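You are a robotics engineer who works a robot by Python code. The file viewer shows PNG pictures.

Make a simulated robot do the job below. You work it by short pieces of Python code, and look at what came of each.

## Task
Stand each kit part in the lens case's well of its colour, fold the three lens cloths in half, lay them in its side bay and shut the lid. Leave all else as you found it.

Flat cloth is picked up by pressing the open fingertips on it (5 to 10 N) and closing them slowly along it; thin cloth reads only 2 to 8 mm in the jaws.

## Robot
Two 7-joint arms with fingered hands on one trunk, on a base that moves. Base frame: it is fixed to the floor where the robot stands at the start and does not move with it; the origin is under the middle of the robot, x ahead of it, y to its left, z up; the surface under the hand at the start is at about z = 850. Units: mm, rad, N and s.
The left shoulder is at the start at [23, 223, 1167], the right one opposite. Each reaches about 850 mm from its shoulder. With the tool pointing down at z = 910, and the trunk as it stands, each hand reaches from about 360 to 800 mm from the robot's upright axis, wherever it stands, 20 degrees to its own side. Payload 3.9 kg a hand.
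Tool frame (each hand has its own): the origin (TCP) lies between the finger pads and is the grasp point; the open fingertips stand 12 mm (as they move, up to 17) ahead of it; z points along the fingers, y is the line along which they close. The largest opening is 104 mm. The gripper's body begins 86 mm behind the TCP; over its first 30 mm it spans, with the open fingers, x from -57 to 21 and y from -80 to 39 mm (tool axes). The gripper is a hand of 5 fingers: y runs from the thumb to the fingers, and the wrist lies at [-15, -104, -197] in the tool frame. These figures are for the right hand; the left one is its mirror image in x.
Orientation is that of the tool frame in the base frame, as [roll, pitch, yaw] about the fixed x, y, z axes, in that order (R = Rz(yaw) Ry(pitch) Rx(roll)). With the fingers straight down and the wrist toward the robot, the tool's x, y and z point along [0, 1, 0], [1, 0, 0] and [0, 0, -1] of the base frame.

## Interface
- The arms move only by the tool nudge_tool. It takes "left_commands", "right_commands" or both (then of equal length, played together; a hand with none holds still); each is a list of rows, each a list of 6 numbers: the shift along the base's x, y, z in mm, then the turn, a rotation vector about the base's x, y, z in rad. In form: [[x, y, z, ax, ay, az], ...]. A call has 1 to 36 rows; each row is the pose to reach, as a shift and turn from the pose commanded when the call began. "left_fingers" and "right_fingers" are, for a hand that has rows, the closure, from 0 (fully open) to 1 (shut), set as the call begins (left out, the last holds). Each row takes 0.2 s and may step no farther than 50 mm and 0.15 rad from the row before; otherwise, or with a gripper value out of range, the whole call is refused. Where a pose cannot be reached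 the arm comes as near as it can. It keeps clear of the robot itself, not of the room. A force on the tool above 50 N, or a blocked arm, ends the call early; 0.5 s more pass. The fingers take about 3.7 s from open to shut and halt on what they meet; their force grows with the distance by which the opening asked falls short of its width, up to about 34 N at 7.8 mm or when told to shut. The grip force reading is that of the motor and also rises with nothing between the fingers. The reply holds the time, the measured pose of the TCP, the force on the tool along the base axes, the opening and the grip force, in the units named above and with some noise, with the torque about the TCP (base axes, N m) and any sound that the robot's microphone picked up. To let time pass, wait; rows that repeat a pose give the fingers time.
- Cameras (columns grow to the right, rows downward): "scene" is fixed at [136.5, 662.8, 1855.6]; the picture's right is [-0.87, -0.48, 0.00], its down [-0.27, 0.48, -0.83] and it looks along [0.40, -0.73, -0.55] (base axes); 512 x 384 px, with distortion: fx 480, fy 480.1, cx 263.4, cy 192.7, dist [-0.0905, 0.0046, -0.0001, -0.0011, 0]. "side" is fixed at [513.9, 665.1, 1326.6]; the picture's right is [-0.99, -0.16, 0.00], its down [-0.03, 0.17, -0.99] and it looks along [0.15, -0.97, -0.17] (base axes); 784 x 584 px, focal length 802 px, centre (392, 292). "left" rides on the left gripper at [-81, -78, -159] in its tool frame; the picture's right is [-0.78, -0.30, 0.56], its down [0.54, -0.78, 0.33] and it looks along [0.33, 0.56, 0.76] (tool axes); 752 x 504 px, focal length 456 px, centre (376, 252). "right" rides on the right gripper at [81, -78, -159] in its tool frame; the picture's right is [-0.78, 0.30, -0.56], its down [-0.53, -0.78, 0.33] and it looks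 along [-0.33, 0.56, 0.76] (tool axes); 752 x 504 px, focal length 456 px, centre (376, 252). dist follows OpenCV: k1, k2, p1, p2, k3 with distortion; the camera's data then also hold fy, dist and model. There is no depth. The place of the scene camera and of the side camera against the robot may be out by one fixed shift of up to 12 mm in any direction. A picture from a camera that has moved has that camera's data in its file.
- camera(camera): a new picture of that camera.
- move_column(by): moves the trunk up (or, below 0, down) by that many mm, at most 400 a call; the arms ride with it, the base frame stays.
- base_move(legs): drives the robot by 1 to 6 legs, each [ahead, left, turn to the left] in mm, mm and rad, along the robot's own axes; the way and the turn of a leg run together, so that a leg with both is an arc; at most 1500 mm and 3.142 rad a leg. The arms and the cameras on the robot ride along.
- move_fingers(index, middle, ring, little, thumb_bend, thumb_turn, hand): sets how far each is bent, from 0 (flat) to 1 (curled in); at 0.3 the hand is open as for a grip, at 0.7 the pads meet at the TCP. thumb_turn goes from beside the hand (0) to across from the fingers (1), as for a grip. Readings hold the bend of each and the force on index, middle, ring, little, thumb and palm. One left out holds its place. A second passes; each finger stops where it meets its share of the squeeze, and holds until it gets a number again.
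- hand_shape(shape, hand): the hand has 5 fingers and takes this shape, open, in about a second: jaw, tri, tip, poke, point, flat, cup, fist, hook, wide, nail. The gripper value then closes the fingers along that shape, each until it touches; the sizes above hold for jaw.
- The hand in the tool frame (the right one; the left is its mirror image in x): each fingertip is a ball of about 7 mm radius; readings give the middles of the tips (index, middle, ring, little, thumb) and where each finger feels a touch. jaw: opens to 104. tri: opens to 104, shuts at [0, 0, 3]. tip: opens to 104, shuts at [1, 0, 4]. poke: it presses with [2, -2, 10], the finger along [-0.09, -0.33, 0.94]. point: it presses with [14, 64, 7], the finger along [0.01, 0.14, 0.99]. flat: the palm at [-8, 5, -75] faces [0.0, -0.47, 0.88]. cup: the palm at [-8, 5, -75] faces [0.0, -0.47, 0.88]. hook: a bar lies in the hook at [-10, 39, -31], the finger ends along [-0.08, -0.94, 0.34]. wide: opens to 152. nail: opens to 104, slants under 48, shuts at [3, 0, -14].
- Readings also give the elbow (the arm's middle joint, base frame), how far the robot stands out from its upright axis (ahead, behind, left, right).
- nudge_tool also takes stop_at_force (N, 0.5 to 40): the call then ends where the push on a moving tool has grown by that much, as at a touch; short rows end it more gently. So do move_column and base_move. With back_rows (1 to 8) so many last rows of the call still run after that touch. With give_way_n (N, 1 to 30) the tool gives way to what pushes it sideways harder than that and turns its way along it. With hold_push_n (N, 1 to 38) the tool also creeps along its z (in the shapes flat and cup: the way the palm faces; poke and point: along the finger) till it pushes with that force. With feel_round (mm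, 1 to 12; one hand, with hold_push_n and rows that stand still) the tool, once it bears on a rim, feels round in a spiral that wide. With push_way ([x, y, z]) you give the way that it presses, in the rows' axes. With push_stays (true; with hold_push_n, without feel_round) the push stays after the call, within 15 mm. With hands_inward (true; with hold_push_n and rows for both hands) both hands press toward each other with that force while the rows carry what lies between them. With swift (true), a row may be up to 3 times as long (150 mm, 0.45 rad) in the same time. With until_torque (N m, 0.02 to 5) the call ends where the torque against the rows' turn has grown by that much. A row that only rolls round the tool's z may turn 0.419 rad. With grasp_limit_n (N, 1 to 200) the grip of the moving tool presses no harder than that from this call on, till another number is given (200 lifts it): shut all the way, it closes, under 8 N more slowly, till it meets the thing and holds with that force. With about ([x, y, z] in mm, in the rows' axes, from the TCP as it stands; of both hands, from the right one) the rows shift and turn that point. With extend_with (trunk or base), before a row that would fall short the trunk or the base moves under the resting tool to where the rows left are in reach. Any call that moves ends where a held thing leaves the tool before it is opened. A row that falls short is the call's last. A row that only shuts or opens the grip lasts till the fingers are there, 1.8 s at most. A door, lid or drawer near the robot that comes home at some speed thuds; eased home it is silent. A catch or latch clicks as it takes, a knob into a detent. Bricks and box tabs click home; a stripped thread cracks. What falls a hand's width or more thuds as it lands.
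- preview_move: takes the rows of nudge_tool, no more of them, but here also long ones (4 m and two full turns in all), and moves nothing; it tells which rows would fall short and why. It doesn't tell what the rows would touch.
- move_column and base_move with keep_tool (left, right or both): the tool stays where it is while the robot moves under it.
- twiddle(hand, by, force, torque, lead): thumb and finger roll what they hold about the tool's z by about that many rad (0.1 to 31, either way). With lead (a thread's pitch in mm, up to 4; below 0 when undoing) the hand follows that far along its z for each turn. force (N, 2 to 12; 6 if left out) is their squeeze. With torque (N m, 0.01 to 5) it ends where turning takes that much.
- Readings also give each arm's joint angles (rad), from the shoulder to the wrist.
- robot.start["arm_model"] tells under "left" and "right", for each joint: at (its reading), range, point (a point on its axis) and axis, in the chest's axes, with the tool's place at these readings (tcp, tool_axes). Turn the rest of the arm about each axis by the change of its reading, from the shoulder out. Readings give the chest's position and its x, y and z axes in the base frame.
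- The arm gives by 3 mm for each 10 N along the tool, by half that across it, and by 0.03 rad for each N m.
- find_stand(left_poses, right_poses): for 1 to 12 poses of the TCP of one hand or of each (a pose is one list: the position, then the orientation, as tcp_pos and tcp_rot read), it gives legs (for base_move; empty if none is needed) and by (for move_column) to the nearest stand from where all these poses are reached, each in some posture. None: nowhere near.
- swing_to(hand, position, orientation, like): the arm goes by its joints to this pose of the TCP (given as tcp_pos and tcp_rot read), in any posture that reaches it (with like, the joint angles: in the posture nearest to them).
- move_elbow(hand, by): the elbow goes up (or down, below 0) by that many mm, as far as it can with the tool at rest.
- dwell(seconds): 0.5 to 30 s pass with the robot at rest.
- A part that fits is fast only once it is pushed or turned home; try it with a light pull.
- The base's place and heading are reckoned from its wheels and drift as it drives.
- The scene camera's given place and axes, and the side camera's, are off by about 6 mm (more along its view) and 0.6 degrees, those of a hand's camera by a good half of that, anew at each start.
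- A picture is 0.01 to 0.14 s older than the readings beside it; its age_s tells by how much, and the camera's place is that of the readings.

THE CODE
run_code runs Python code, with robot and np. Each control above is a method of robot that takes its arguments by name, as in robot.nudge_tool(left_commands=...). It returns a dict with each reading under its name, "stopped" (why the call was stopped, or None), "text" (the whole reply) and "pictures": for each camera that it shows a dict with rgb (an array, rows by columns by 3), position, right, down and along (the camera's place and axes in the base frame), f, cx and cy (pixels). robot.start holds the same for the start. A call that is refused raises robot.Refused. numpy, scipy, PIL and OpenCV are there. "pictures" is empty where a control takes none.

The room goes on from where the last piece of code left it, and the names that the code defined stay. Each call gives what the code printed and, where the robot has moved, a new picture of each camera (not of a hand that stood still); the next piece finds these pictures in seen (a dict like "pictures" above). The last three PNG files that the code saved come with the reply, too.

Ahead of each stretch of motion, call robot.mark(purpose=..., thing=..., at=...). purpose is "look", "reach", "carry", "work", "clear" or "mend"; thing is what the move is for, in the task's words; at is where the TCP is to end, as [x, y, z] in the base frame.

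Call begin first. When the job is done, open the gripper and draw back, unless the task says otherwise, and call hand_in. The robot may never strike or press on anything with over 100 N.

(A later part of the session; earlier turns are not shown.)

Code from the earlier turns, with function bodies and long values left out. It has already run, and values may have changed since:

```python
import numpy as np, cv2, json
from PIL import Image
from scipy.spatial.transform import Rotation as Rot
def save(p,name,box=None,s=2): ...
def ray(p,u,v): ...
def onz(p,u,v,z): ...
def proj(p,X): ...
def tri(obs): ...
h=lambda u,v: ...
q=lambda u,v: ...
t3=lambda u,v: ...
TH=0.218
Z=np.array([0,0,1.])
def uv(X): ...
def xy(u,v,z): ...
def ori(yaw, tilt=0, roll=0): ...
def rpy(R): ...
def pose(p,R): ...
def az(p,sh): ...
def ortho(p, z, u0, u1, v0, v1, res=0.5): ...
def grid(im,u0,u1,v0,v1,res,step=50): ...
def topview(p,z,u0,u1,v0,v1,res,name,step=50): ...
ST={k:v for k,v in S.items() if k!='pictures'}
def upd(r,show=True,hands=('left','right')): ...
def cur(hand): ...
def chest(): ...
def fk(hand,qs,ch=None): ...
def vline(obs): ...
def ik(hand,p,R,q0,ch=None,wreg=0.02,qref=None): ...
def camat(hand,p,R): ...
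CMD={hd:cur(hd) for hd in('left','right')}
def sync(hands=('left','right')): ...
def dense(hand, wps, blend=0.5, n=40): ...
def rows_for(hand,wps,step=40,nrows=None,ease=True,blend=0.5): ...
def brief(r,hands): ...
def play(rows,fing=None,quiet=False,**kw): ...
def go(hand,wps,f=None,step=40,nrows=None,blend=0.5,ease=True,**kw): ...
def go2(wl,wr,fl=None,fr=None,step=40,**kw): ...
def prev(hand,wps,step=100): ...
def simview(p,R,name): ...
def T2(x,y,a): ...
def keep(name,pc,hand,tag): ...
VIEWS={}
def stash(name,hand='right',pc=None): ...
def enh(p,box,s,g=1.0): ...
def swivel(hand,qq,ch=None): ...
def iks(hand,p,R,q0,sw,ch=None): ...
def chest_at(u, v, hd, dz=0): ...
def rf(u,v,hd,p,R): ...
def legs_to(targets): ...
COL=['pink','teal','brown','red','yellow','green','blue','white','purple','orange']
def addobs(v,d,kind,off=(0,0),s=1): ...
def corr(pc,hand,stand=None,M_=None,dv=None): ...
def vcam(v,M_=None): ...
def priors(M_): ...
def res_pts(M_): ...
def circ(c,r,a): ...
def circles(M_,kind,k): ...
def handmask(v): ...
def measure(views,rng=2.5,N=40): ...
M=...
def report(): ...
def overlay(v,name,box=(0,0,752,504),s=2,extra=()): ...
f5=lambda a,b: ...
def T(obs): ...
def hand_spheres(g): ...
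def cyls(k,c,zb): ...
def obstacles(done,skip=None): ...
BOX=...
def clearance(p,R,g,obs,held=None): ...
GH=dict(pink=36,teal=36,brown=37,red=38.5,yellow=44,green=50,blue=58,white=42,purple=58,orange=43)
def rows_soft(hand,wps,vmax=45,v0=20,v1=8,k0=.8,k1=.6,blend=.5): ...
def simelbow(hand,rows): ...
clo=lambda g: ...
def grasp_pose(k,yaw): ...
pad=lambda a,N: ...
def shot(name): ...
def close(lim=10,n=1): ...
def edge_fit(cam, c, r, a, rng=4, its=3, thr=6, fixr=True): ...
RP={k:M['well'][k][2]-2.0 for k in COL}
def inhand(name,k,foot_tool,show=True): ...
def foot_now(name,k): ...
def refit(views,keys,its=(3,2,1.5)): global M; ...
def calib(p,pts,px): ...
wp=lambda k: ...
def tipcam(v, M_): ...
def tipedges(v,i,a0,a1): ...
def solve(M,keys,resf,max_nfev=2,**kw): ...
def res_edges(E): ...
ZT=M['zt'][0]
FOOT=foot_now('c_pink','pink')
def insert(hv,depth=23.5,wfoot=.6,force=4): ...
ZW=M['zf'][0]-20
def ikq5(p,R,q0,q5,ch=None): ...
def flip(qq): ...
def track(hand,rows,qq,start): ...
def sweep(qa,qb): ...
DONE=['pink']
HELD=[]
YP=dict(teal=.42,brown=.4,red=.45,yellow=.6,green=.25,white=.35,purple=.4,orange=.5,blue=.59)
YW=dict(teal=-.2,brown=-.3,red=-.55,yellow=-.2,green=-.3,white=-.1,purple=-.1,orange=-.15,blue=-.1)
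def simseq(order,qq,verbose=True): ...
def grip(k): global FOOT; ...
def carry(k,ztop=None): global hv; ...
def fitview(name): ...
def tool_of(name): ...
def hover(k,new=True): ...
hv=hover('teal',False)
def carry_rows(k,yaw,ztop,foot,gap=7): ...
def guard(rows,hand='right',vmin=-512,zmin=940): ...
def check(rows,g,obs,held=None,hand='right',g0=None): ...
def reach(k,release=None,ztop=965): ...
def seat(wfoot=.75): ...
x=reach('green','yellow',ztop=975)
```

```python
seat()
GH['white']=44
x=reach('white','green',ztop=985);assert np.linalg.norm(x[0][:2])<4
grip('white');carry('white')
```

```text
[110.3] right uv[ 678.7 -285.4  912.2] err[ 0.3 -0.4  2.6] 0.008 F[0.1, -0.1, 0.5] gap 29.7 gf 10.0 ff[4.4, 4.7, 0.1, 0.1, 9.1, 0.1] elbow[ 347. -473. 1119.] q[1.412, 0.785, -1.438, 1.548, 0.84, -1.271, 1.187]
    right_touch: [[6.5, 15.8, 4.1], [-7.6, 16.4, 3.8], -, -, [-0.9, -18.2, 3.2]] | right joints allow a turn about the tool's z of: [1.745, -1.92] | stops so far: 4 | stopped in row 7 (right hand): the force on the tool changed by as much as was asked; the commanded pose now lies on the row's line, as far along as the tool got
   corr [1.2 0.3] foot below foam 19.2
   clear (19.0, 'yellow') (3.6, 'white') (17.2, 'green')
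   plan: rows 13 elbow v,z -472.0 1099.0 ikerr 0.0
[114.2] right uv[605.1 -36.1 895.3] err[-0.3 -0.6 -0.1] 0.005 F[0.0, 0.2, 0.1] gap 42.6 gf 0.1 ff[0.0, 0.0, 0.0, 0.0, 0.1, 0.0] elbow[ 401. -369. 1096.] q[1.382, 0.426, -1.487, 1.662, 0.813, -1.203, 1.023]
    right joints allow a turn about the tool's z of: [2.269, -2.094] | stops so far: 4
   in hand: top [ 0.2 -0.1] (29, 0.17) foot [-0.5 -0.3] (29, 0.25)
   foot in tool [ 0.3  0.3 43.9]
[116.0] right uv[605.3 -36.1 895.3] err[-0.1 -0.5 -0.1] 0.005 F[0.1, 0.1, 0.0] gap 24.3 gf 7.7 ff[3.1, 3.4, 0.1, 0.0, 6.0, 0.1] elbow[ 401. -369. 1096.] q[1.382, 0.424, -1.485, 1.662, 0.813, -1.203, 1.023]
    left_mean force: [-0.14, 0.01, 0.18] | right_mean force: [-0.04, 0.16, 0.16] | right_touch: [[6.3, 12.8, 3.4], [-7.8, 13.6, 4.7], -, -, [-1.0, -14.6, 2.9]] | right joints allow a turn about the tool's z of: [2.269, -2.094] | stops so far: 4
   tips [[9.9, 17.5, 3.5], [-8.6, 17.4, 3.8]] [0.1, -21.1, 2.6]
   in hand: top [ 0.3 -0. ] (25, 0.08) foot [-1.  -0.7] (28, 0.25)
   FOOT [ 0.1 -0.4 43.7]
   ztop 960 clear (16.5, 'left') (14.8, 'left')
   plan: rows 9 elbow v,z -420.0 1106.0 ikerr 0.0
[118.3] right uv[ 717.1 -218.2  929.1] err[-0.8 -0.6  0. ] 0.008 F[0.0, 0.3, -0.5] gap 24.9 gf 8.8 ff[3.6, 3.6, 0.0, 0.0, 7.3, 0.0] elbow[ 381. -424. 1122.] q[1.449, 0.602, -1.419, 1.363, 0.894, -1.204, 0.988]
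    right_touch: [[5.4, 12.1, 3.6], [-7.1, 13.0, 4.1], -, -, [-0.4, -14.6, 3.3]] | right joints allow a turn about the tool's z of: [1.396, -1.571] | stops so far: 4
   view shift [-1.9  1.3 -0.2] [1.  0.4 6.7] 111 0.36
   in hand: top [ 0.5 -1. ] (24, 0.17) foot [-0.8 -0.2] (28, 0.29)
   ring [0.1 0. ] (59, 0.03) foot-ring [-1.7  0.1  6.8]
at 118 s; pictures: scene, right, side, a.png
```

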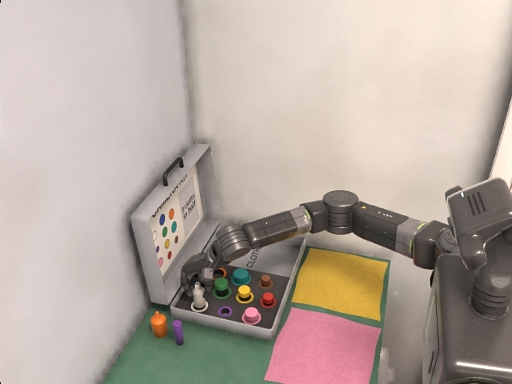

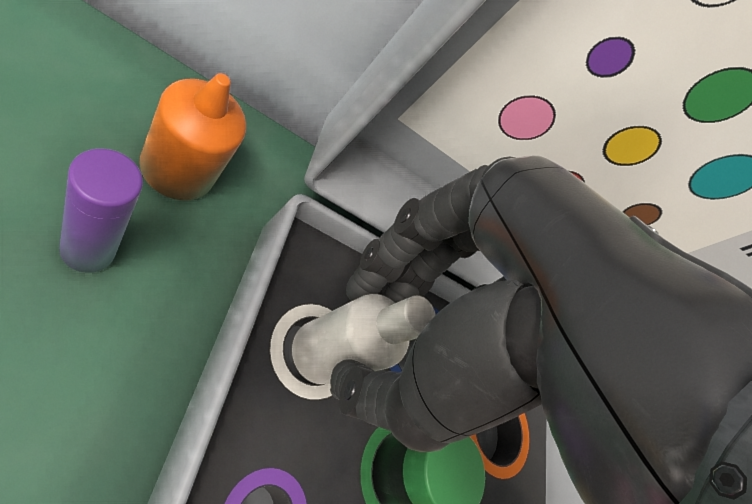

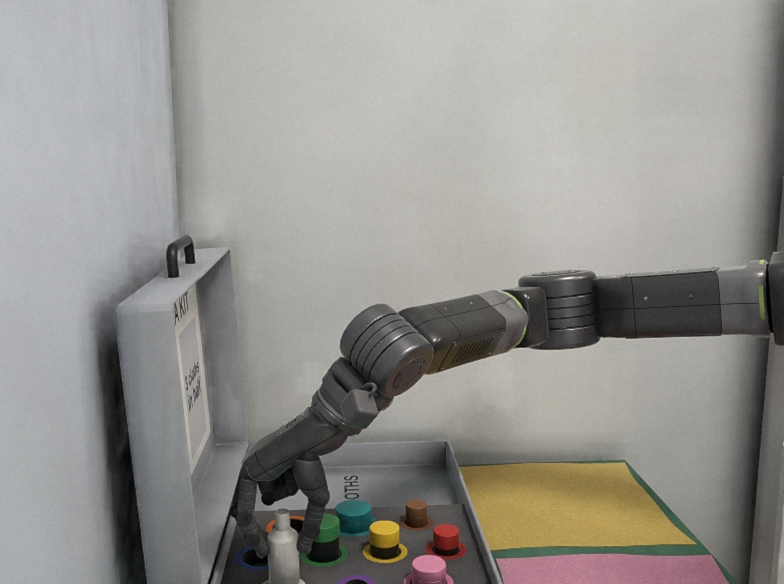

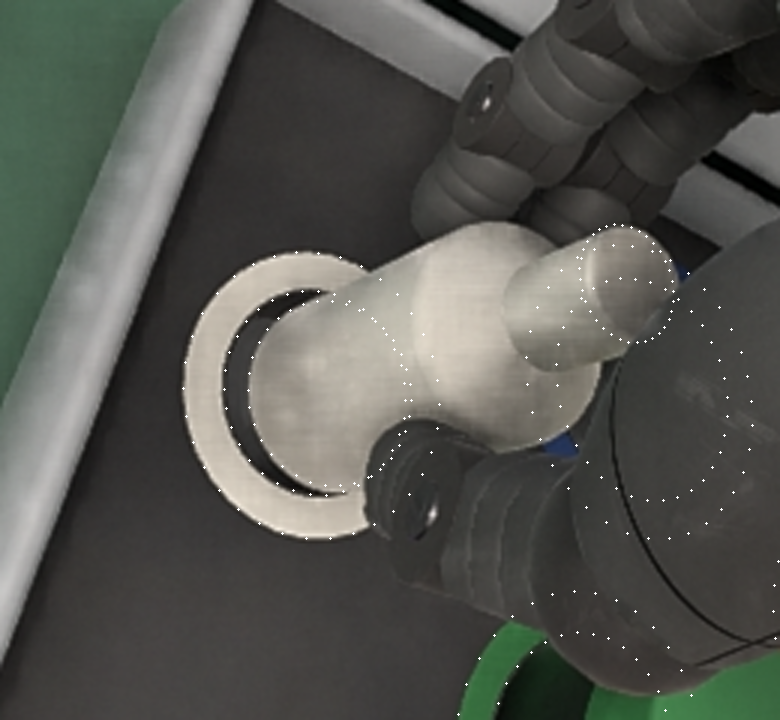

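```python
BIAS=np.array([.8,-1.,0])
seat(.6)
GH['purple']=66;YP['purple']=.45
x=reach('purple','white',ztop=995);assert np.linalg.norm(x[0][:2])<4
grip('purple');carry('purple')
```

```text
[120.3] right uv[ 720.4 -218.6  902.2] err[ 0.4 -0.3  1.9] 0.008 F[-0.9, 0.1, 3.4] gap 25.5 gf 10.1 ff[3.6, 4.2, 0.0, 0.0, 8.7, 0.0] elbow[ 381. -419. 1108.] q[1.401, 0.59, -1.424, 1.328, 0.859, -1.155, 0.993]
    right_touch: [[6.2, 12.8, 4.2], [-7.8, 12.6, 3.1], -, -, [-1.4, -15.5, 3.4]] | right joints allow a turn about the tool's z of: [1.396, -1.396] | stops so far: 4
   corr [2.2 0. ] foot below foam 20.1
   clear (7.5, 'lidleft') (4.0, 'purple') (5.1, 'white')
   plan: rows 11 elbow v,z -418.0 1108.0 ikerr 0.0
[123.5] right uv[ 729.2 -105.9  917.3] err[-0.  -0.2 -0.1] 0.005 F[-0.1, 0.0, 0.0] gap 33.9 gf 0.1 ff[0.0, 0.1, 0.0, 0.0, 0.1, 0.0] elbow[ 407. -360. 1110.] q[1.417, 0.393, -1.368, 1.134, 1.127, -0.993, 0.377]
    right joints allow a turn about the tool's z of: [1.571, -0.873] | stops so far: 4
   in hand: top [ 0.4 -0.4] (33, 0.06) foot [-0.6 -0.5] (27, 0.27)
   foot in tool [-0.1 -0.  65.7]
[125.3] right uv[ 729.  -106.3  917.6] err[-0.1 -0.6  0.2] 0.005 F[-0.3, 0.0, 0.2] gap 15.9 gf 7.1 ff[2.4, 3.0, 0.0, 0.0, 5.8, 0.0] elbow[ 407. -360. 1110.] q[1.417, 0.394, -1.368, 1.136, 1.127, -0.993, 0.379]
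    left_mean force: [-0.13, -0.15, -0.26] | right_mean force: [-0.13, 0.03, 0.21] | right_touch: [[6.2, 9.7, 4.2], [-6.4, 9.6, 3.9], -, -, [0.0, -11.8, 3.6]] | right joints allow a turn about the tool's z of: [1.571, -0.873] | stops so far: 4
   tips [[8.8, 13.0, 3.6], [-8.8, 13.8, 3.4]] [0.5, -16.2, 3.3]
   in hand: top [ 0.2 -0.5] (35, 0.24) foot [-1.3 -0.6] (26, 0.3)
   FOOT [ 0.1 -0.4 66. ]
   ztop 980 clear (15.9, 'left') (15.9, 'left')
   plan: rows 8 elbow v,z -463.0 1119.0 ikerr 0.0
[127.4] right uv[ 643.1 -219.1  951.3] err[-0.6 -0.9 -0.1] 0.006 F[0.0, 0.2, 0.0] gap 16.2 gf 10.0 ff[3.9, 4.4, 0.1, 0.1, 8.6, 0.1] elbow[ 354. -467. 1130.] q[1.459, 0.761, -1.41, 1.726, 0.883, -1.347, 1.145]
    right_touch: [[5.7, 9.5, 3.7], [-6.9, 9.2, 3.3], -, -, [1.1, -10.3, 3.1]] | right joints allow a turn about the tool's z of: [2.269, -2.443] | stops so far: 4
   view shift [-1.3  1.6  0.3] [0.1 0.1 0. ] 51 0.09
   in hand: top [ 1.  -0.6] (31, 0.17) foot [-0.1 -0.5] (24, 0.32)
   ring [ 0. -0.] (71, 0.0) foot-ring [-0.4 -0.3  7.2]
at 127 s; pictures: scene, right, side, a.png
```

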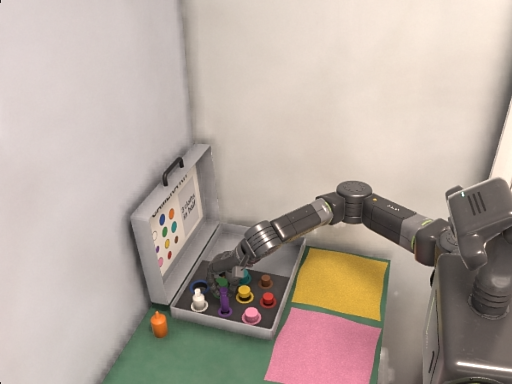

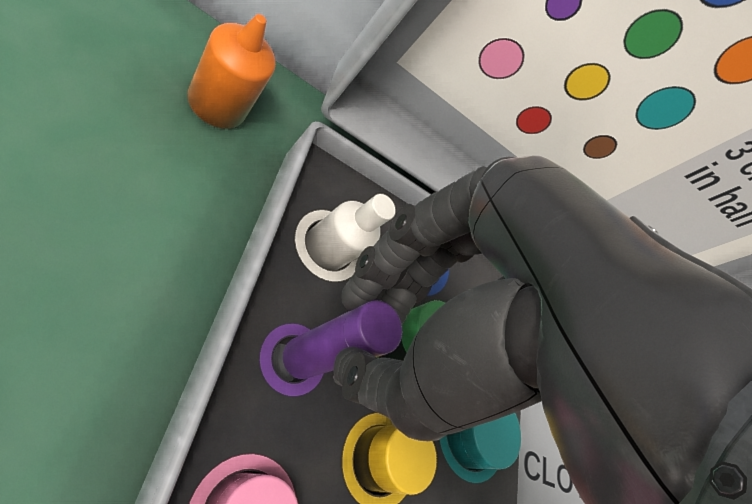

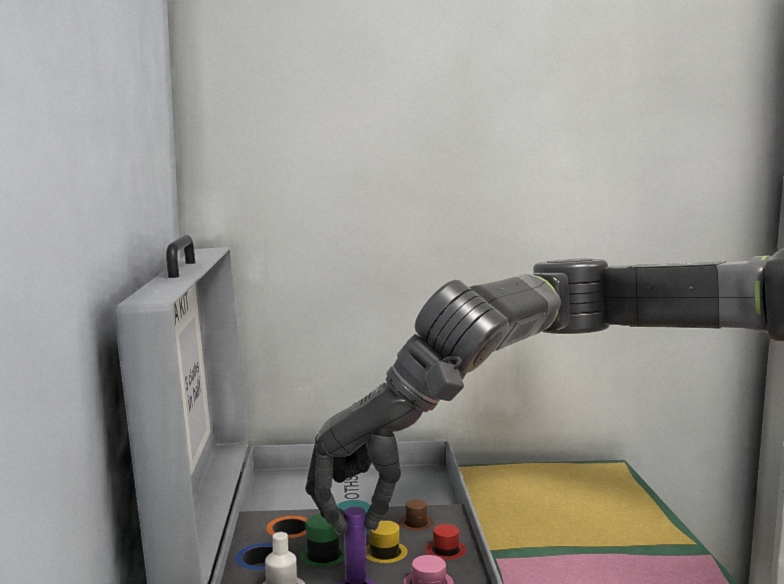

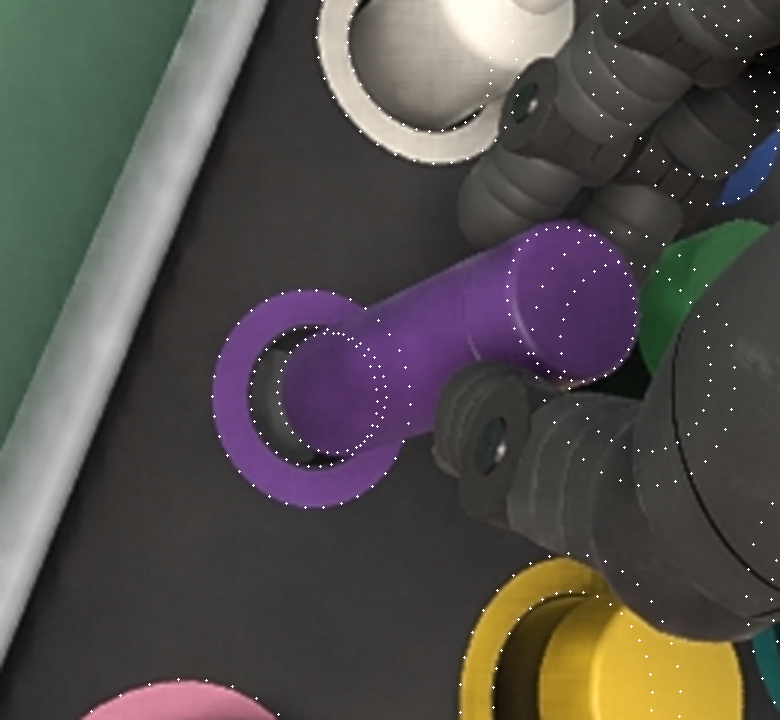

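```python
seat(.6)
cw,cp_,cg=vcam('h_white'),vcam('h_purple'),vcam('h_green')
print('lid hinge corner',T([(cw,306,183),(cp_,324,107),(cg,148,66),(vcam('r5'),311,174)]))
# left rim of the lid: intersect the planes of its image line in two views
def plane(c,a,b): o,d1=ray(c,*a);_,d2=ray(c,*b);n=np.cross(d1,d2);return n/np.linalg.norm(n),o
n1,o1=plane(vcam('r5'),(311,174),(462,0));n2,o2=plane(vcam('l0'),(519,163),(388,0))
for z in(910,1000,1100,1190):
    X=np.linalg.solve(np.array([n1,n2,Z]),[n1@o1,n2@o2,z]);print(uv(X).round(1))
save(VIEWS['r5']['pic'],'a.png',(280,0,752,280),3)
for yaw in(.5,.6,.7):
    R=ori(TH+yaw);gp=np.r_[M['part']['orange'][:2],ZT+45]
    print(yaw,clearance(gp,R,50,[]),ik('right',gp,R,ST['right_joint angles'])[:2],ik('right',gp+[0,0,100],R,ST['right_joint angles'])[:2])
```

```text
[129.7] right uv[ 644.5 -218.3  925.1] err[ 0.2 -0.4  2.9] 0.005 F[-0.3, 0.0, 1.3] gap 16.2 gf 10.2 ff[4.9, 4.5, 0.1, 0.0, 8.4, 0.0] elbow[ 354. -465. 1117.] q[1.41, 0.754, -1.422, 1.71, 0.838, -1.307, 1.161]
    right_touch: [[6.3, 9.0, 3.7], [-6.4, 10.1, 3.5], -, -, [0.8, -11.3, 2.8]] | right joints allow a turn about the tool's z of: [2.269, -2.443] | stops so far: 4 | stopped in row 7 (right hand): the force on the tool changed by as much as was asked; the commanded pose now lies on the row's line, as far along as the tool got
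   corr [0.5 0.6] foot below foam 19.0
lid hinge corner (array([ 784.9, -174.5,  907.4]), [1.2, 0.8, 0.7, 0.2])
[ 790.6 -174.8  910. ]
[ 805.5 -173.  1000. ]
[ 822.1 -171.1 1100. ]
[ 837.  -169.3 1190. ]
0.5 (7.4, 'lidleft') (array([ 1.399,  0.148, -1.173,  0.534,  1.239, -0.924, -0.146]), np.float64(0.1546017463204074)) (array([ 1.547,  0.17 , -1.152,  0.587,  1.251, -1.09 , -0.098]), np.float64(0.124815759539649))
0.6 (8.9, 'lidleft') (array([ 1.405,  0.112, -1.099,  0.434,  1.291, -0.944, -0.355]), np.float64(0.2236747162463256)) (array([ 1.551,  0.14 , -1.095,  0.501,  1.295, -1.105, -0.277]), np.float64(0.1668342078228932))
0.7 (10.8, 'lidleft') (array([ 1.434,  0.043, -1.003,  0.257,  1.336, -0.968, -0.602]), np.float64(0.5934135913163224)) (array([ 1.569,  0.09 , -1.029,  0.367,  1.333, -1.126, -0.479]), np.float64(0.28758069245911394))
at 130 s; pictures: scene, right, side, a.png
```

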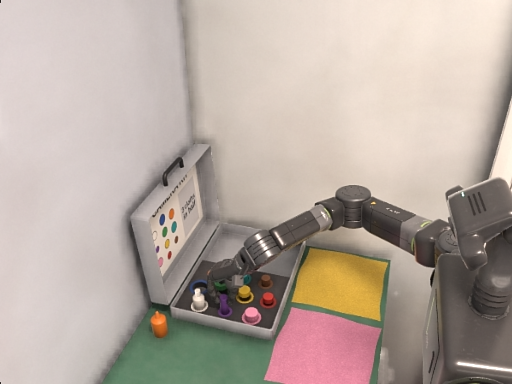

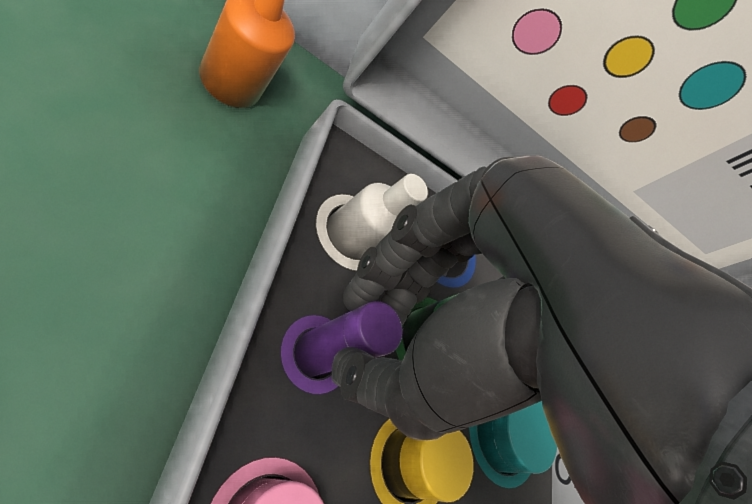

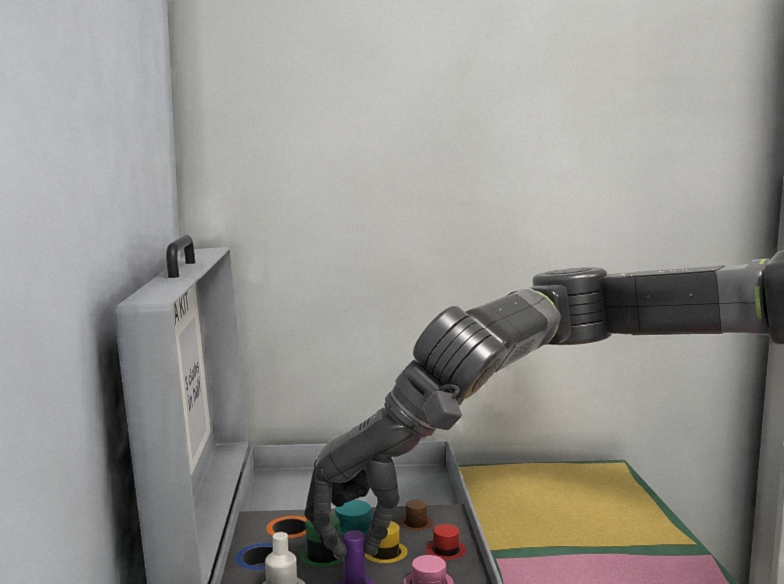

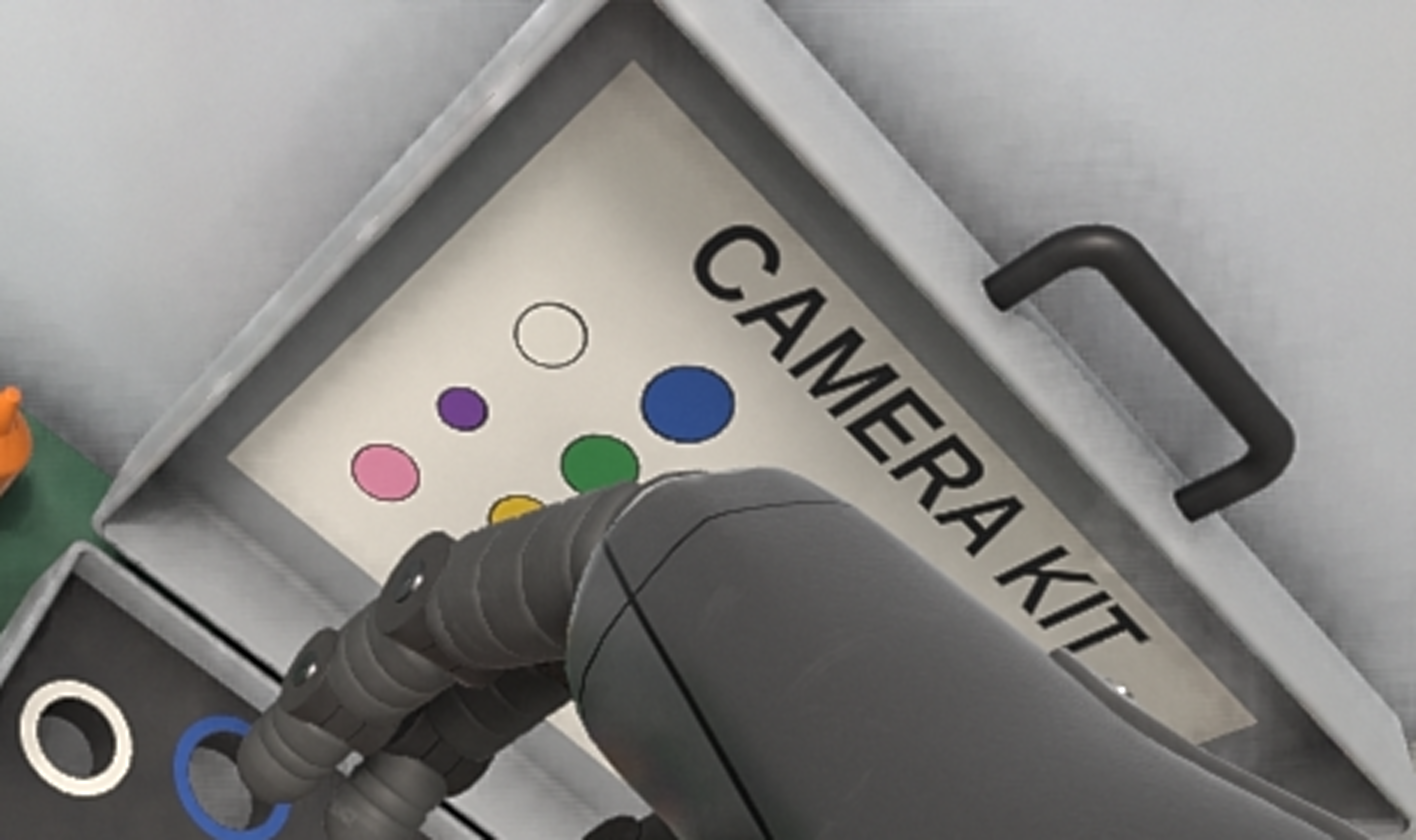

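```python
_hs=hand_spheres
def hand_spheres(g):
    ex=[(x,y,z,r) for x in(-44,-15,10) for y,z,r in((14,-85,14),(0,-100,15),(-14,-115,16),(-28,-130,17))]+[(-15,-50,-135,38),(-15,-70,-160,42),(-15,-104,-197,58),(80,-79,-160,24)]
    return np.vstack([_hs(g),ex])
BOX=[b for b in BOX if not b[0].startswith('lid') and b[0]!='wall']+[('wall',872,999,-700,700,0,2000),('lidlow',786,845,-569,-173,0,905)]
for z in range(900,1190,30):
    u0=785+(z-905)*.09
    BOX+=[('lidleft',u0,u0+55,-178,-172,z,z+30),('lidright',u0,u0+55,-569,-563,z,z+30),('lidback',u0+46,u0+55,-569,-173,z,z+30)]
BOX+=[('lidtop',805,865,-569,-172,1178,1192),('handle',812,832,-412,-305,1190,1228)]
for yaw in(.3,.45,.6):
  for roll in(0,-.15,-.25):
    R=ori(TH+yaw,0,roll);gp=np.r_[M['part']['orange'][:2],ZT+45]
    print(yaw,roll,min(clearance(gp+[0,0,dz],R,50,[]) for dz in(0,30,60)),clearance(gp,R,50,[o for o in obstacles(DONE) if o[0]=='orange']),ik('right',gp,R,ST['right_joint angles'])[0].round(2))
for yaw in(-.4,-.2,0,.2):
    print('place',yaw,clearance(np.r_[M['well']['orange'][:2],ZW+45],ori(TH+yaw,0,-.22),50,obstacles(DONE+['purple'],'orange')))
```

```text
0.3 0 (-11.0, 'lidleft') (-11.0, 'lidleft') [ 1.41  0.18 -1.29  0.64  1.12 -0.92  0.23]
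0.3 -0.15 (6.7, 'lidleft') (4.3, 'orange') [ 1.44  0.16 -1.4   0.69  1.01 -0.94  0.33]
0.3 -0.25 (15.7, 'lidleft') (4.3, 'orange') [ 1.45  0.13 -1.46  0.7   0.94 -0.97  0.38]
0.45 0 (-10.7, 'lidleft') (-10.7, 'lidleft') [ 1.4   0.16 -1.21  0.57  1.21 -0.92 -0.05]
0.45 -0.15 (5.3, 'lidleft') (4.3, 'orange') [ 1.42  0.18 -1.34  0.68  1.09 -0.91  0.1 ]
0.45 -0.25 (16.3, 'lidleft') (4.3, 'orange') [ 1.44  0.17 -1.43  0.73  1.01 -0.91  0.19]
0.6 0 (-15.0, 'lidleft') (-15.0, 'lidleft') [ 1.4   0.11 -1.1   0.43  1.29 -0.94 -0.35]
0.6 -0.15 (3.2, 'lidleft') (3.2, 'lidleft') [ 1.41  0.18 -1.27  0.64  1.18 -0.9  -0.16]
0.6 -0.25 (15.7, 'lidleft') (4.3, 'orange') [ 1.42  0.2  -1.37  0.73  1.1  -0.88 -0.04]
place -0.4 (17.3, 'teal')
place -0.2 (14.3, 'teal')
place 0 (13.4, 'teal')
place 0.2 (14.6, 'teal')
at 130 s; pictures: none, as the robot has not moved
```

```python
ROLL={k:0 for k in COL};ROLL['orange']=-.25
def reach(k,release=None,ztop=965,via=(),z2=None):
    p0,R0_=CMD['right'];R=ori(TH+YP[k],0,ROLL[k]);gp=np.r_[M['part'][k][:2],ZT+GH[k]+3.5*0]+R@[0,.4,0]-np.r_[(R@[0,0,3.5])[:2],0]
    g=2*RP[k]+12;g0=ST['right_finger_gap']
    if release: g=max(g,2*RP[release]+3)
    wps=[(np.r_[p0[:2],ztop],R0_)]+[(xy(*v),R) for v in via]+[(np.r_[gp[:2],z2 or ztop],R),(gp,R)]
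    rw=rows_soft('right',wps,v0=6,k0=.9,v1=7);rw=np.vstack([np.zeros((1,6)),rw])
    ob=obstacles(DONE+[release])
    c=check(rw,g,[o for o in ob if o[0] not in(k,release)],g0=g0);ck=check(rw,g,[o for o in ob if o[0]==k],g0=g0)
    cr=min(clearance(p0+x[:3],Rot.from_rotvec(x[3:]).as_matrix()@R0_,min(g,g0+5.6*(i+1)),[o for o in ob if o[0]==release]) for i,x in enumerate(rw) if i>=2)
    print('   clear',c,ck,cr)
    guard(rw);assert c[0]>4 and ck[0]>1.5 and cr[0]>0
    robot.mark(purpose='reach',thing=k+' kit part',at=gp.round().tolist())
    r=play({'right':rw},{'right':clo(g)})
    DONE.append(release);HELD.clear()
    shot('g_'+k);assert not r['stopped']
    p,R=tool_of('g_'+k);ft=R.T@(np.r_[M['part'][k][:2],ZT]-p);f,top,bot,dt,db,_=inhand('g_'+k,k,ft);print('   foot rel TCP',(R@ft).round(1))
    return R@ft,dt,db
GH['orange']=45;YP['orange']=.4
x=reach('orange','purple',ztop=990,via=[(705,-115,990)],z2=985);overlay('g_orange','a.png',(230,180,560,470),3)
```

```text
clear (17.0, 'lidleft') (3.8, 'orange') (13.9, 'purple')
   plan: rows 13 elbow v,z -464.0 1115.0 ikerr 0.0
[133.9] right uv[ 791.2 -119.9  896. ] err[-0.5  0.1 -0.4] 0.003 F[0.1, 0.0, 0.0] gap 49.5 gf 0.0 ff[0.1, 0.0, 0.0, 0.0, 0.0, 0.1] elbow[ 421. -287. 1116.] q[1.456, 0.168, -1.468, 0.738, 0.998, -0.93, 0.278]
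    right joints allow a turn about the tool's z of: [0.873, -0.349] | stops so far: 4
   in hand: top [ 0.6 -0.6] (15, 0.64) foot [-0.4 -0.9] (27, 0.28)
   foot rel TCP [  1.   -0.7 -44.2]
at 134 s; pictures: scene, right, side, a.png
```

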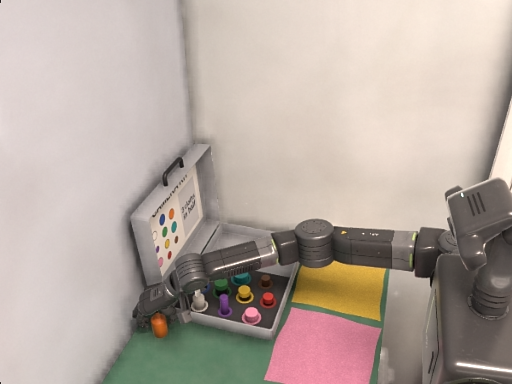

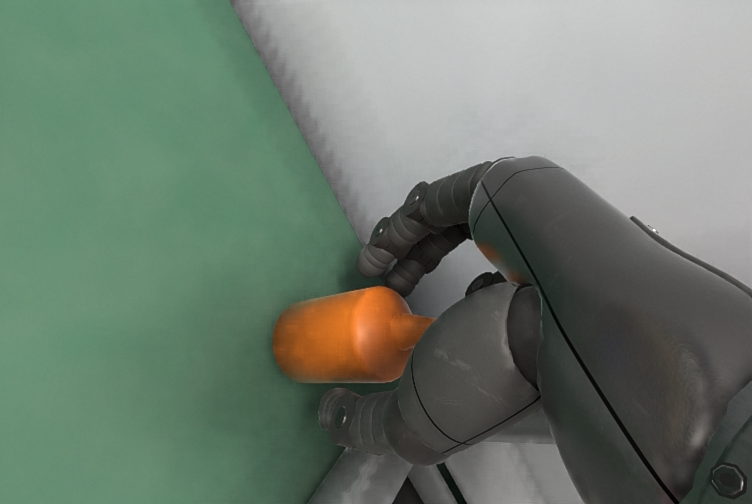

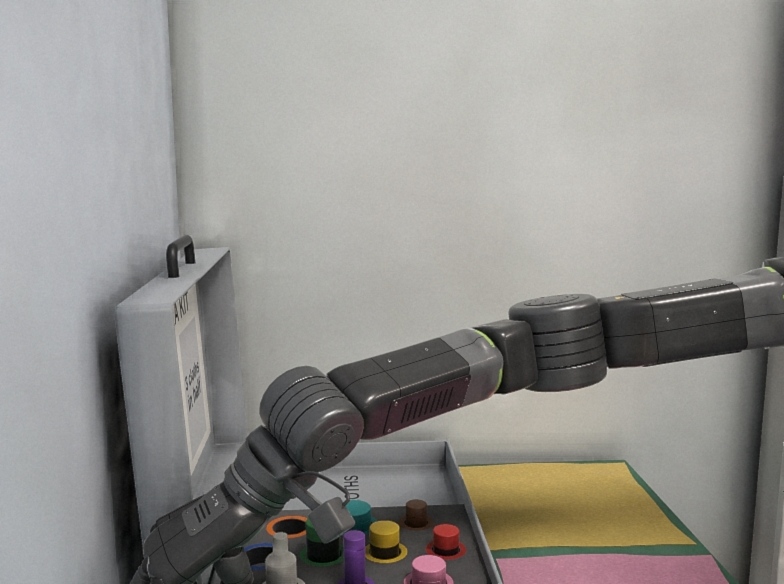

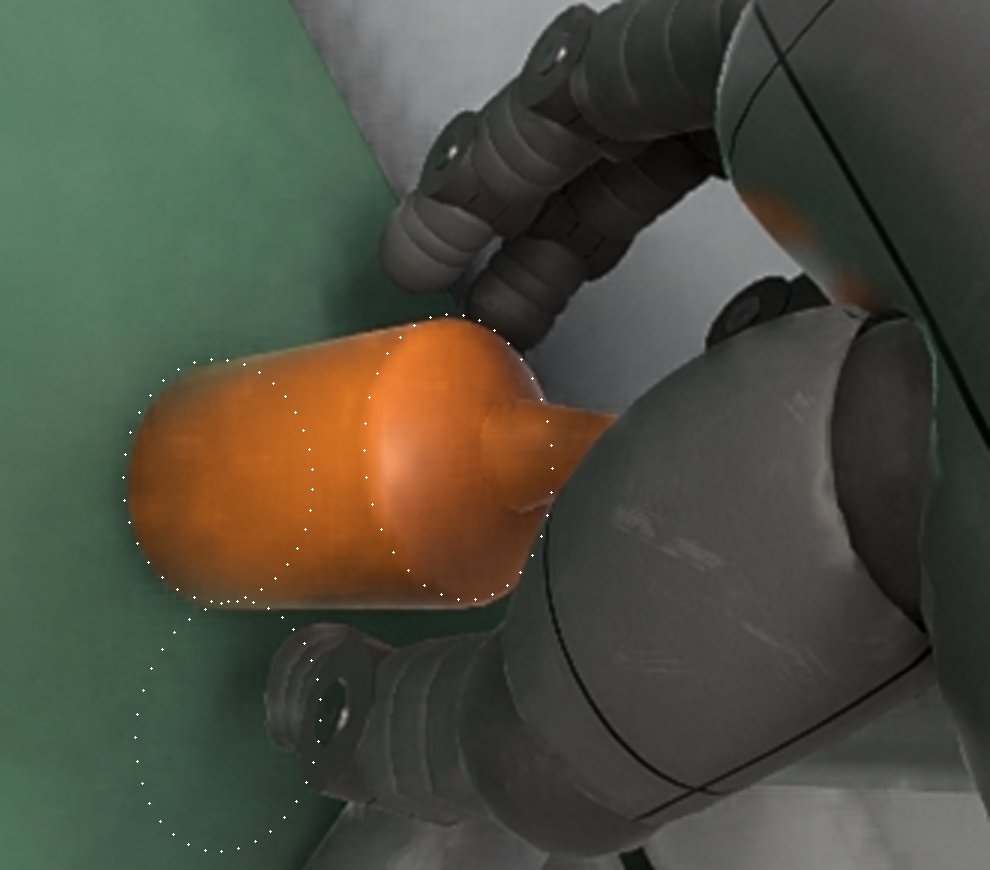

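```python
def carry(k,via=(),zts=range(960,1060,10)):
    global hv
    obs=obstacles(DONE,k);p0,R0_=CMD['right'];R=ori(TH+YW[k],0,ROLL[k]);tg=np.r_[M['well'][k][:2],M['zf'][0]+7]-R@FOOT+BIAS
    for zt in zts:
        wps=[(np.r_[p0[:2],zt],R0_)]+[(xy(v[0],v[1],zt),ori(TH+v[2],0,ROLL[k])) for v in via]+[(np.r_[tg[:2],zt],R),(tg,R)]
        rw=rows_soft('right',wps,vmax=45,v0=14,v1=8);c=check(rw[:-3],2*RP[k]-4,obs,(RP[k],FOOT[2]))
        if c[0]>12: break
    c2=check(rw,2*RP[k]-4,obs,(RP[k],FOOT[2]));print('   ztop',zt,'clear',c,c2);guard(rw);assert c2[0]>4
    robot.mark(purpose='carry',thing=k+' kit part',at=(tg-[0,0,27]).round().tolist())
    r=play({'right':rw});assert not r['stopped'];hv=hover(k)
grip('orange');YW['orange']=-.2
carry('orange',via=[(690,-120,.3)])
```

```text
[135.7] right uv[ 791.1 -120.   895.8] err[-0.6 -0.1 -0.6] 0.004 F[0.1, -0.2, 0.2] gap 31.8 gf 8.5 ff[2.9, 4.6, 0.0, 0.0, 7.2, 0.0] elbow[ 421. -287. 1116.] q[1.454, 0.168, -1.468, 0.738, 0.998, -0.93, 0.278]
    left_mean force: [0.2, -0.48, -0.02] | right_mean force: [0.03, -0.16, 0.21] | right_touch: [[7.0, 17.0, 4.3], [-7.5, 17.8, 3.5], -, -, [1.4, -20.1, 3.3]] | right joints allow a turn about the tool's z of: [0.873, -0.349] | stops so far: 4
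   tips [[7.2, 20.9, 4.3], [-7.0, 22.6, 3.1]] [0.4, -25.3, 2.6]
   in hand: top [ 0.1 -0.2] (17, 0.52) foot [-0.9 -1.4] (29, 0.17)
   FOOT [ 9.5 -0.2 43. ]
   ztop 990 clear (12.2, 'white') (12.2, 'white')
   plan: rows 12 elbow v,z -453.0 1126.0 ikerr 0.0
[139.1] right uv[ 719.6 -350.1  929.3] err[-0.2 -0.1 -0.1] 0.002 F[-0.1, 0.1, -0.3] gap 30.0 gf 10.4 ff[4.1, 5.3, 0.0, 0.0, 9.4, 0.0] elbow[ 364. -453. 1134.] q[1.48, 0.714, -1.473, 1.288, 0.831, -1.279, 0.831]
    right_touch: [[6.8, 17.2, 4.2], [-7.8, 17.7, 3.9], -, -, [1.0, -19.2, 2.3]] | right joints allow a turn about the tool's z of: [1.396, -1.396] | stops so far: 4
   view shift [-0.8  1.9 -0.8] [-0.6  0.3  3.2] 144 0.86
   in hand: top [0.7 0.6] (12, 0.56) foot [-0.2 -0.6] (26, 0.23)
   ring [-0.1  0.1] (60, 0.25) foot-ring [0.7 0.4 5.9]
at 139 s; pictures: scene, right, side, a.png
```

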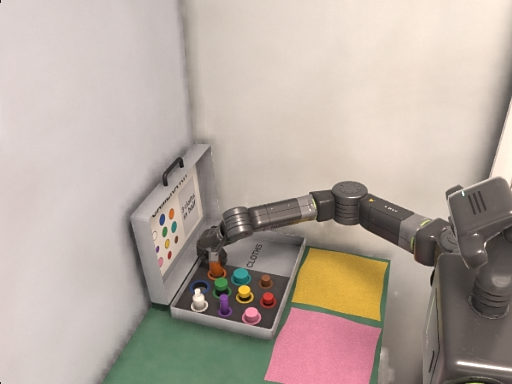

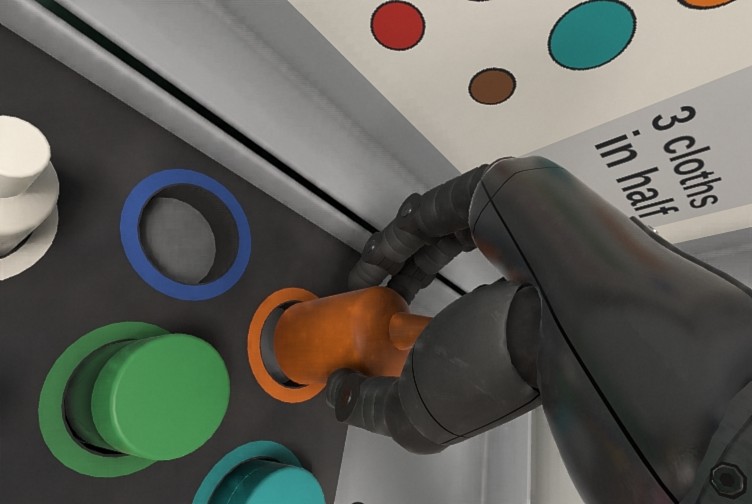

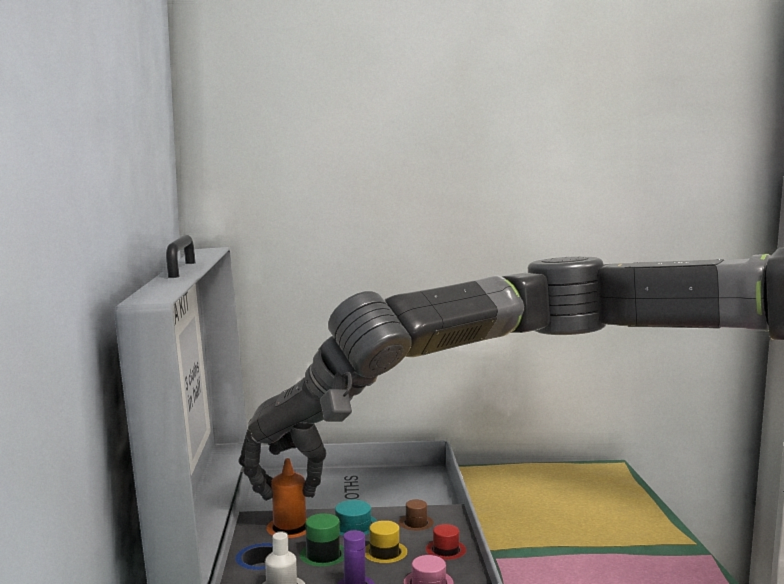

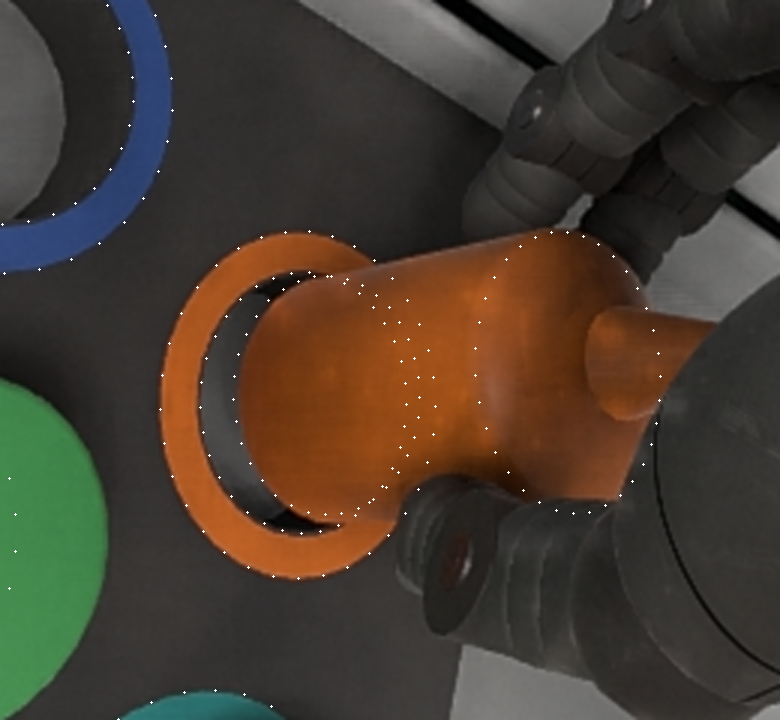

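```python
seat(.6)
GH['blue']=64
x=reach('blue','orange',ztop=995,via=[(680,-190,990)],z2=985);assert np.linalg.norm(x[0][:2])<4
grip('blue');YW['blue']=-.1
carry('blue',via=[(685,-200,.1)])
```

```text
[140.8] right uv[ 719.  -349.4  902.9] err[-0.5  0.5  1.4] 0.001 F[0.2, -0.3, 2.5] gap 31.5 gf 9.8 ff[4.9, 5.7, 0.0, 0.0, 9.9, 0.1] elbow[ 363. -451. 1121.] q[1.431, 0.705, -1.478, 1.274, 0.798, -1.241, 0.857]
    right_touch: [[7.0, 17.0, 4.8], [-8.1, 17.5, 3.7], -, -, [-0.4, -18.9, 2.5]] | right joints allow a turn about the tool's z of: [1.396, -1.396] | stops so far: 4
   corr [-0.6 -0.1] foot below foam 20.5
   clear (17.6, 'teal') (4.0, 'blue') (14.7, 'orange')
   plan: rows 19 elbow v,z -460.0 1121.0 ikerr 0.0
[146.6] right uv[695.2 140.8 914.4] err[-0.4  0.8 -1. ] 0.002 F[0.1, 0.1, 0.2] gap 51.6 gf 0.0 ff[0.0, 0.0, 0.0, 0.0, 0.0, 0.0] elbow[ 402. -147. 1129.] q[1.492, -0.267, -1.482, 0.548, 1.206, -0.911, 0.337]
    right joints allow a turn about the tool's z of: [0.524, -0.175] | stops so far: 4
   in hand: top [1.8 0. ] (26, 0.29) foot [ 0.2 -0.3] (29, 0.21)
   foot rel TCP [  0.8  -0.9 -62.9]
[148.3] right uv[695.2 140.8 914.6] err[-0.4  0.8 -0.8] 0.002 F[-0.4, 0.0, 0.4] gap 34.8 gf 7.8 ff[2.4, 4.3, 0.0, 0.0, 7.2, 0.0] elbow[ 402. -147. 1129.] q[1.492, -0.267, -1.482, 0.548, 1.206, -0.913, 0.337]
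    left_mean force: [-0.23, -0.16, -0.47] | right_mean force: [0.0, 0.12, 0.34] | right_touch: [[6.1, 17.1, 4.0], [-7.4, 18.6, 4.4], -, -, [0.1, -21.1, 3.4]] | right joints allow a turn about the tool's z of: [0.524, -0.175] | stops so far: 4
   tips [[9.0, 21.9, 4.3], [-8.5, 23.2, 3.6]] [1.4, -25.5, 2.8]
   in hand: top [ 1.  -0.4] (24, 0.21) foot [-1.2 -0.7] (29, 0.12)
   FOOT [-1.5 -0.4 63.1]
   ztop 1010 clear (12.2, 'white') (12.2, 'white')
   plan: rows 15 elbow v,z -441.0 1139.0 ikerr 0.0
[152.4] right uv[ 745.5 -282.3  948.2] err[-0.9  0.4 -0.3] 0.008 F[-0.1, 0.3, -1.4] gap 30.9 gf 10.2 ff[3.2, 5.3, 0.1, 0.1, 8.7, 0.0] elbow[ 376. -438. 1148.] q[1.539, 0.656, -1.501, 1.206, 1.058, -1.091, 0.794]
    right_touch: [[7.1, 16.8, 3.7], [-7.2, 19.8, 3.2], -, -, [-0.4, -21.0, 4.2]] | right joints allow a turn about the tool's z of: [1.396, -1.222] | stops so far: 4
   view shift [-1.2  2.4  0.2] [0.1 0.  0. ] 49 0.08
   in hand: top [0.  0.2] (21, 0.36) foot [-1.5  1.1] (25, 0.26)
   ring [ 0. -0.] (61, 0.01) foot-ring [-1.   1.3  7. ]
at 152 s; pictures: scene, right, side, a.png
```

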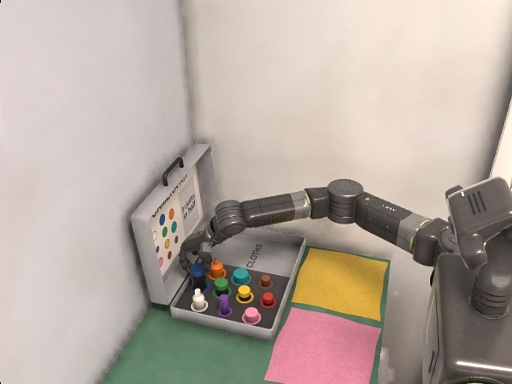

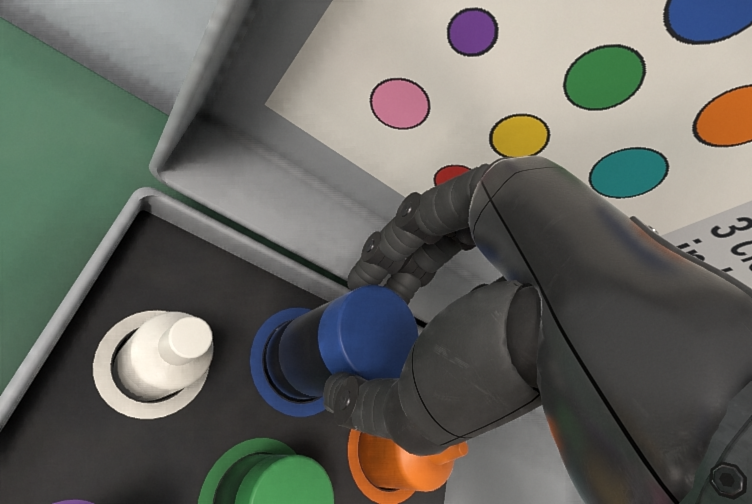

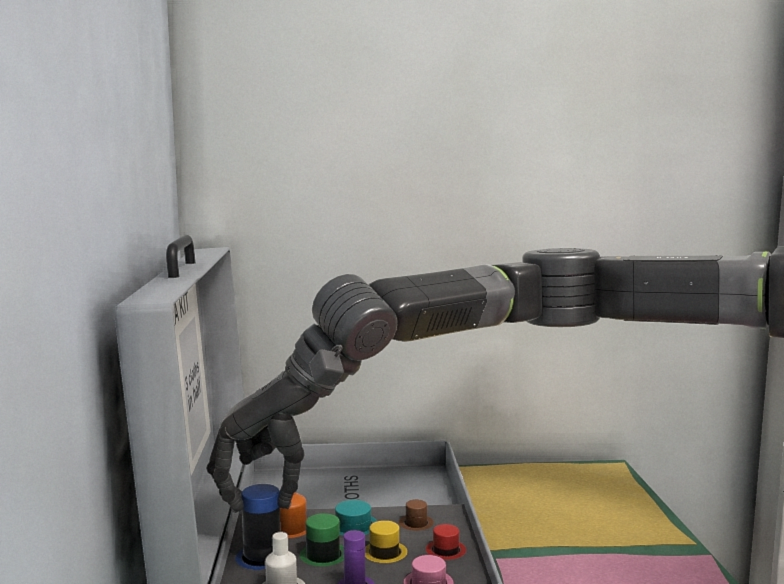

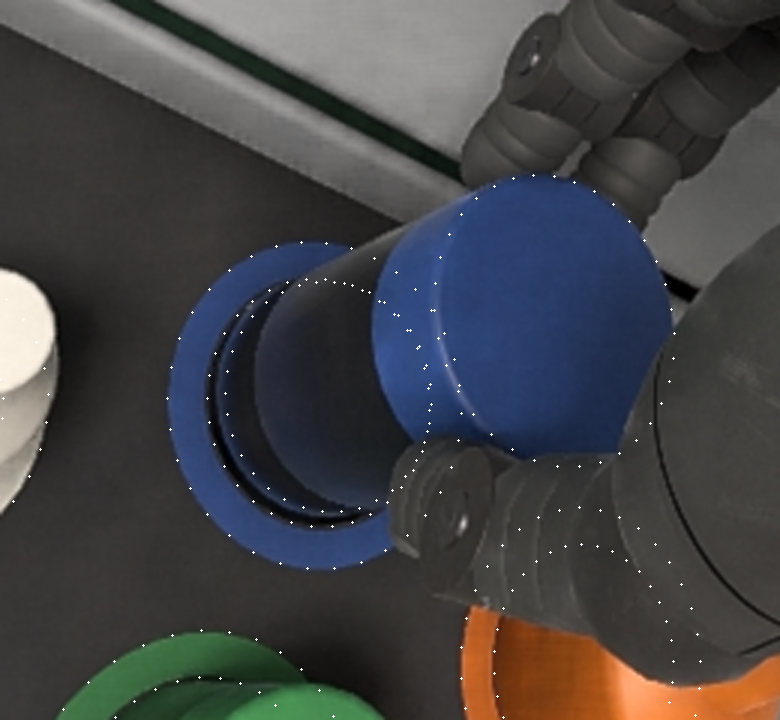

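```python
seat(.75)
def mosaic(names,z,box,res):
    out=None
    for n in names:
        c=vcam(n);im=ortho(c,z,*box,res);c2=dict(c);m=(handmask(n)==0).astype(np.uint8)*255;c2['rgb']=np.dstack([m]*3);mk=ortho(c2,z,*box,res)[...,0]>250
        if out is None: out=np.zeros_like(im);have=np.zeros(im.shape[:2],bool)
        sel=mk&~have;out[sel]=im[sel];have|=sel
    return out
box=(190,560,-620,260)
Image.fromarray(grid(mosaic(['r0','r8','r6','l2','r4'],852,box,.55),*box,.55)).save('b.png')
```

```text
[154.7] right uv[ 747.8 -284.4  922.7] err[-0.3  1.   3.3] 0.008 F[0.5, 0.1, 0.5] gap 31.8 gf 9.8 ff[3.4, 6.1, 0.1, 0.0, 8.9, 0.0] elbow[ 377. -436. 1139.] q[1.515, 0.649, -1.534, 1.182, 1.051, -1.035, 0.806]
    right_touch: [[7.5, 16.7, 4.2], [-6.5, 19.6, 3.8], -, -, [-0.2, -20.8, 2.9]] | right joints allow a turn about the tool's z of: [1.222, -1.222] | stops so far: 4 | stopped in row 7 (right hand): the force on the tool changed by as much as was asked; the commanded pose now lies on the row's line, as far along as the tool got
   corr [ 2.2 -2.1] foot below foam 18.5
at 155 s; pictures: scene, right, side, b.png
```

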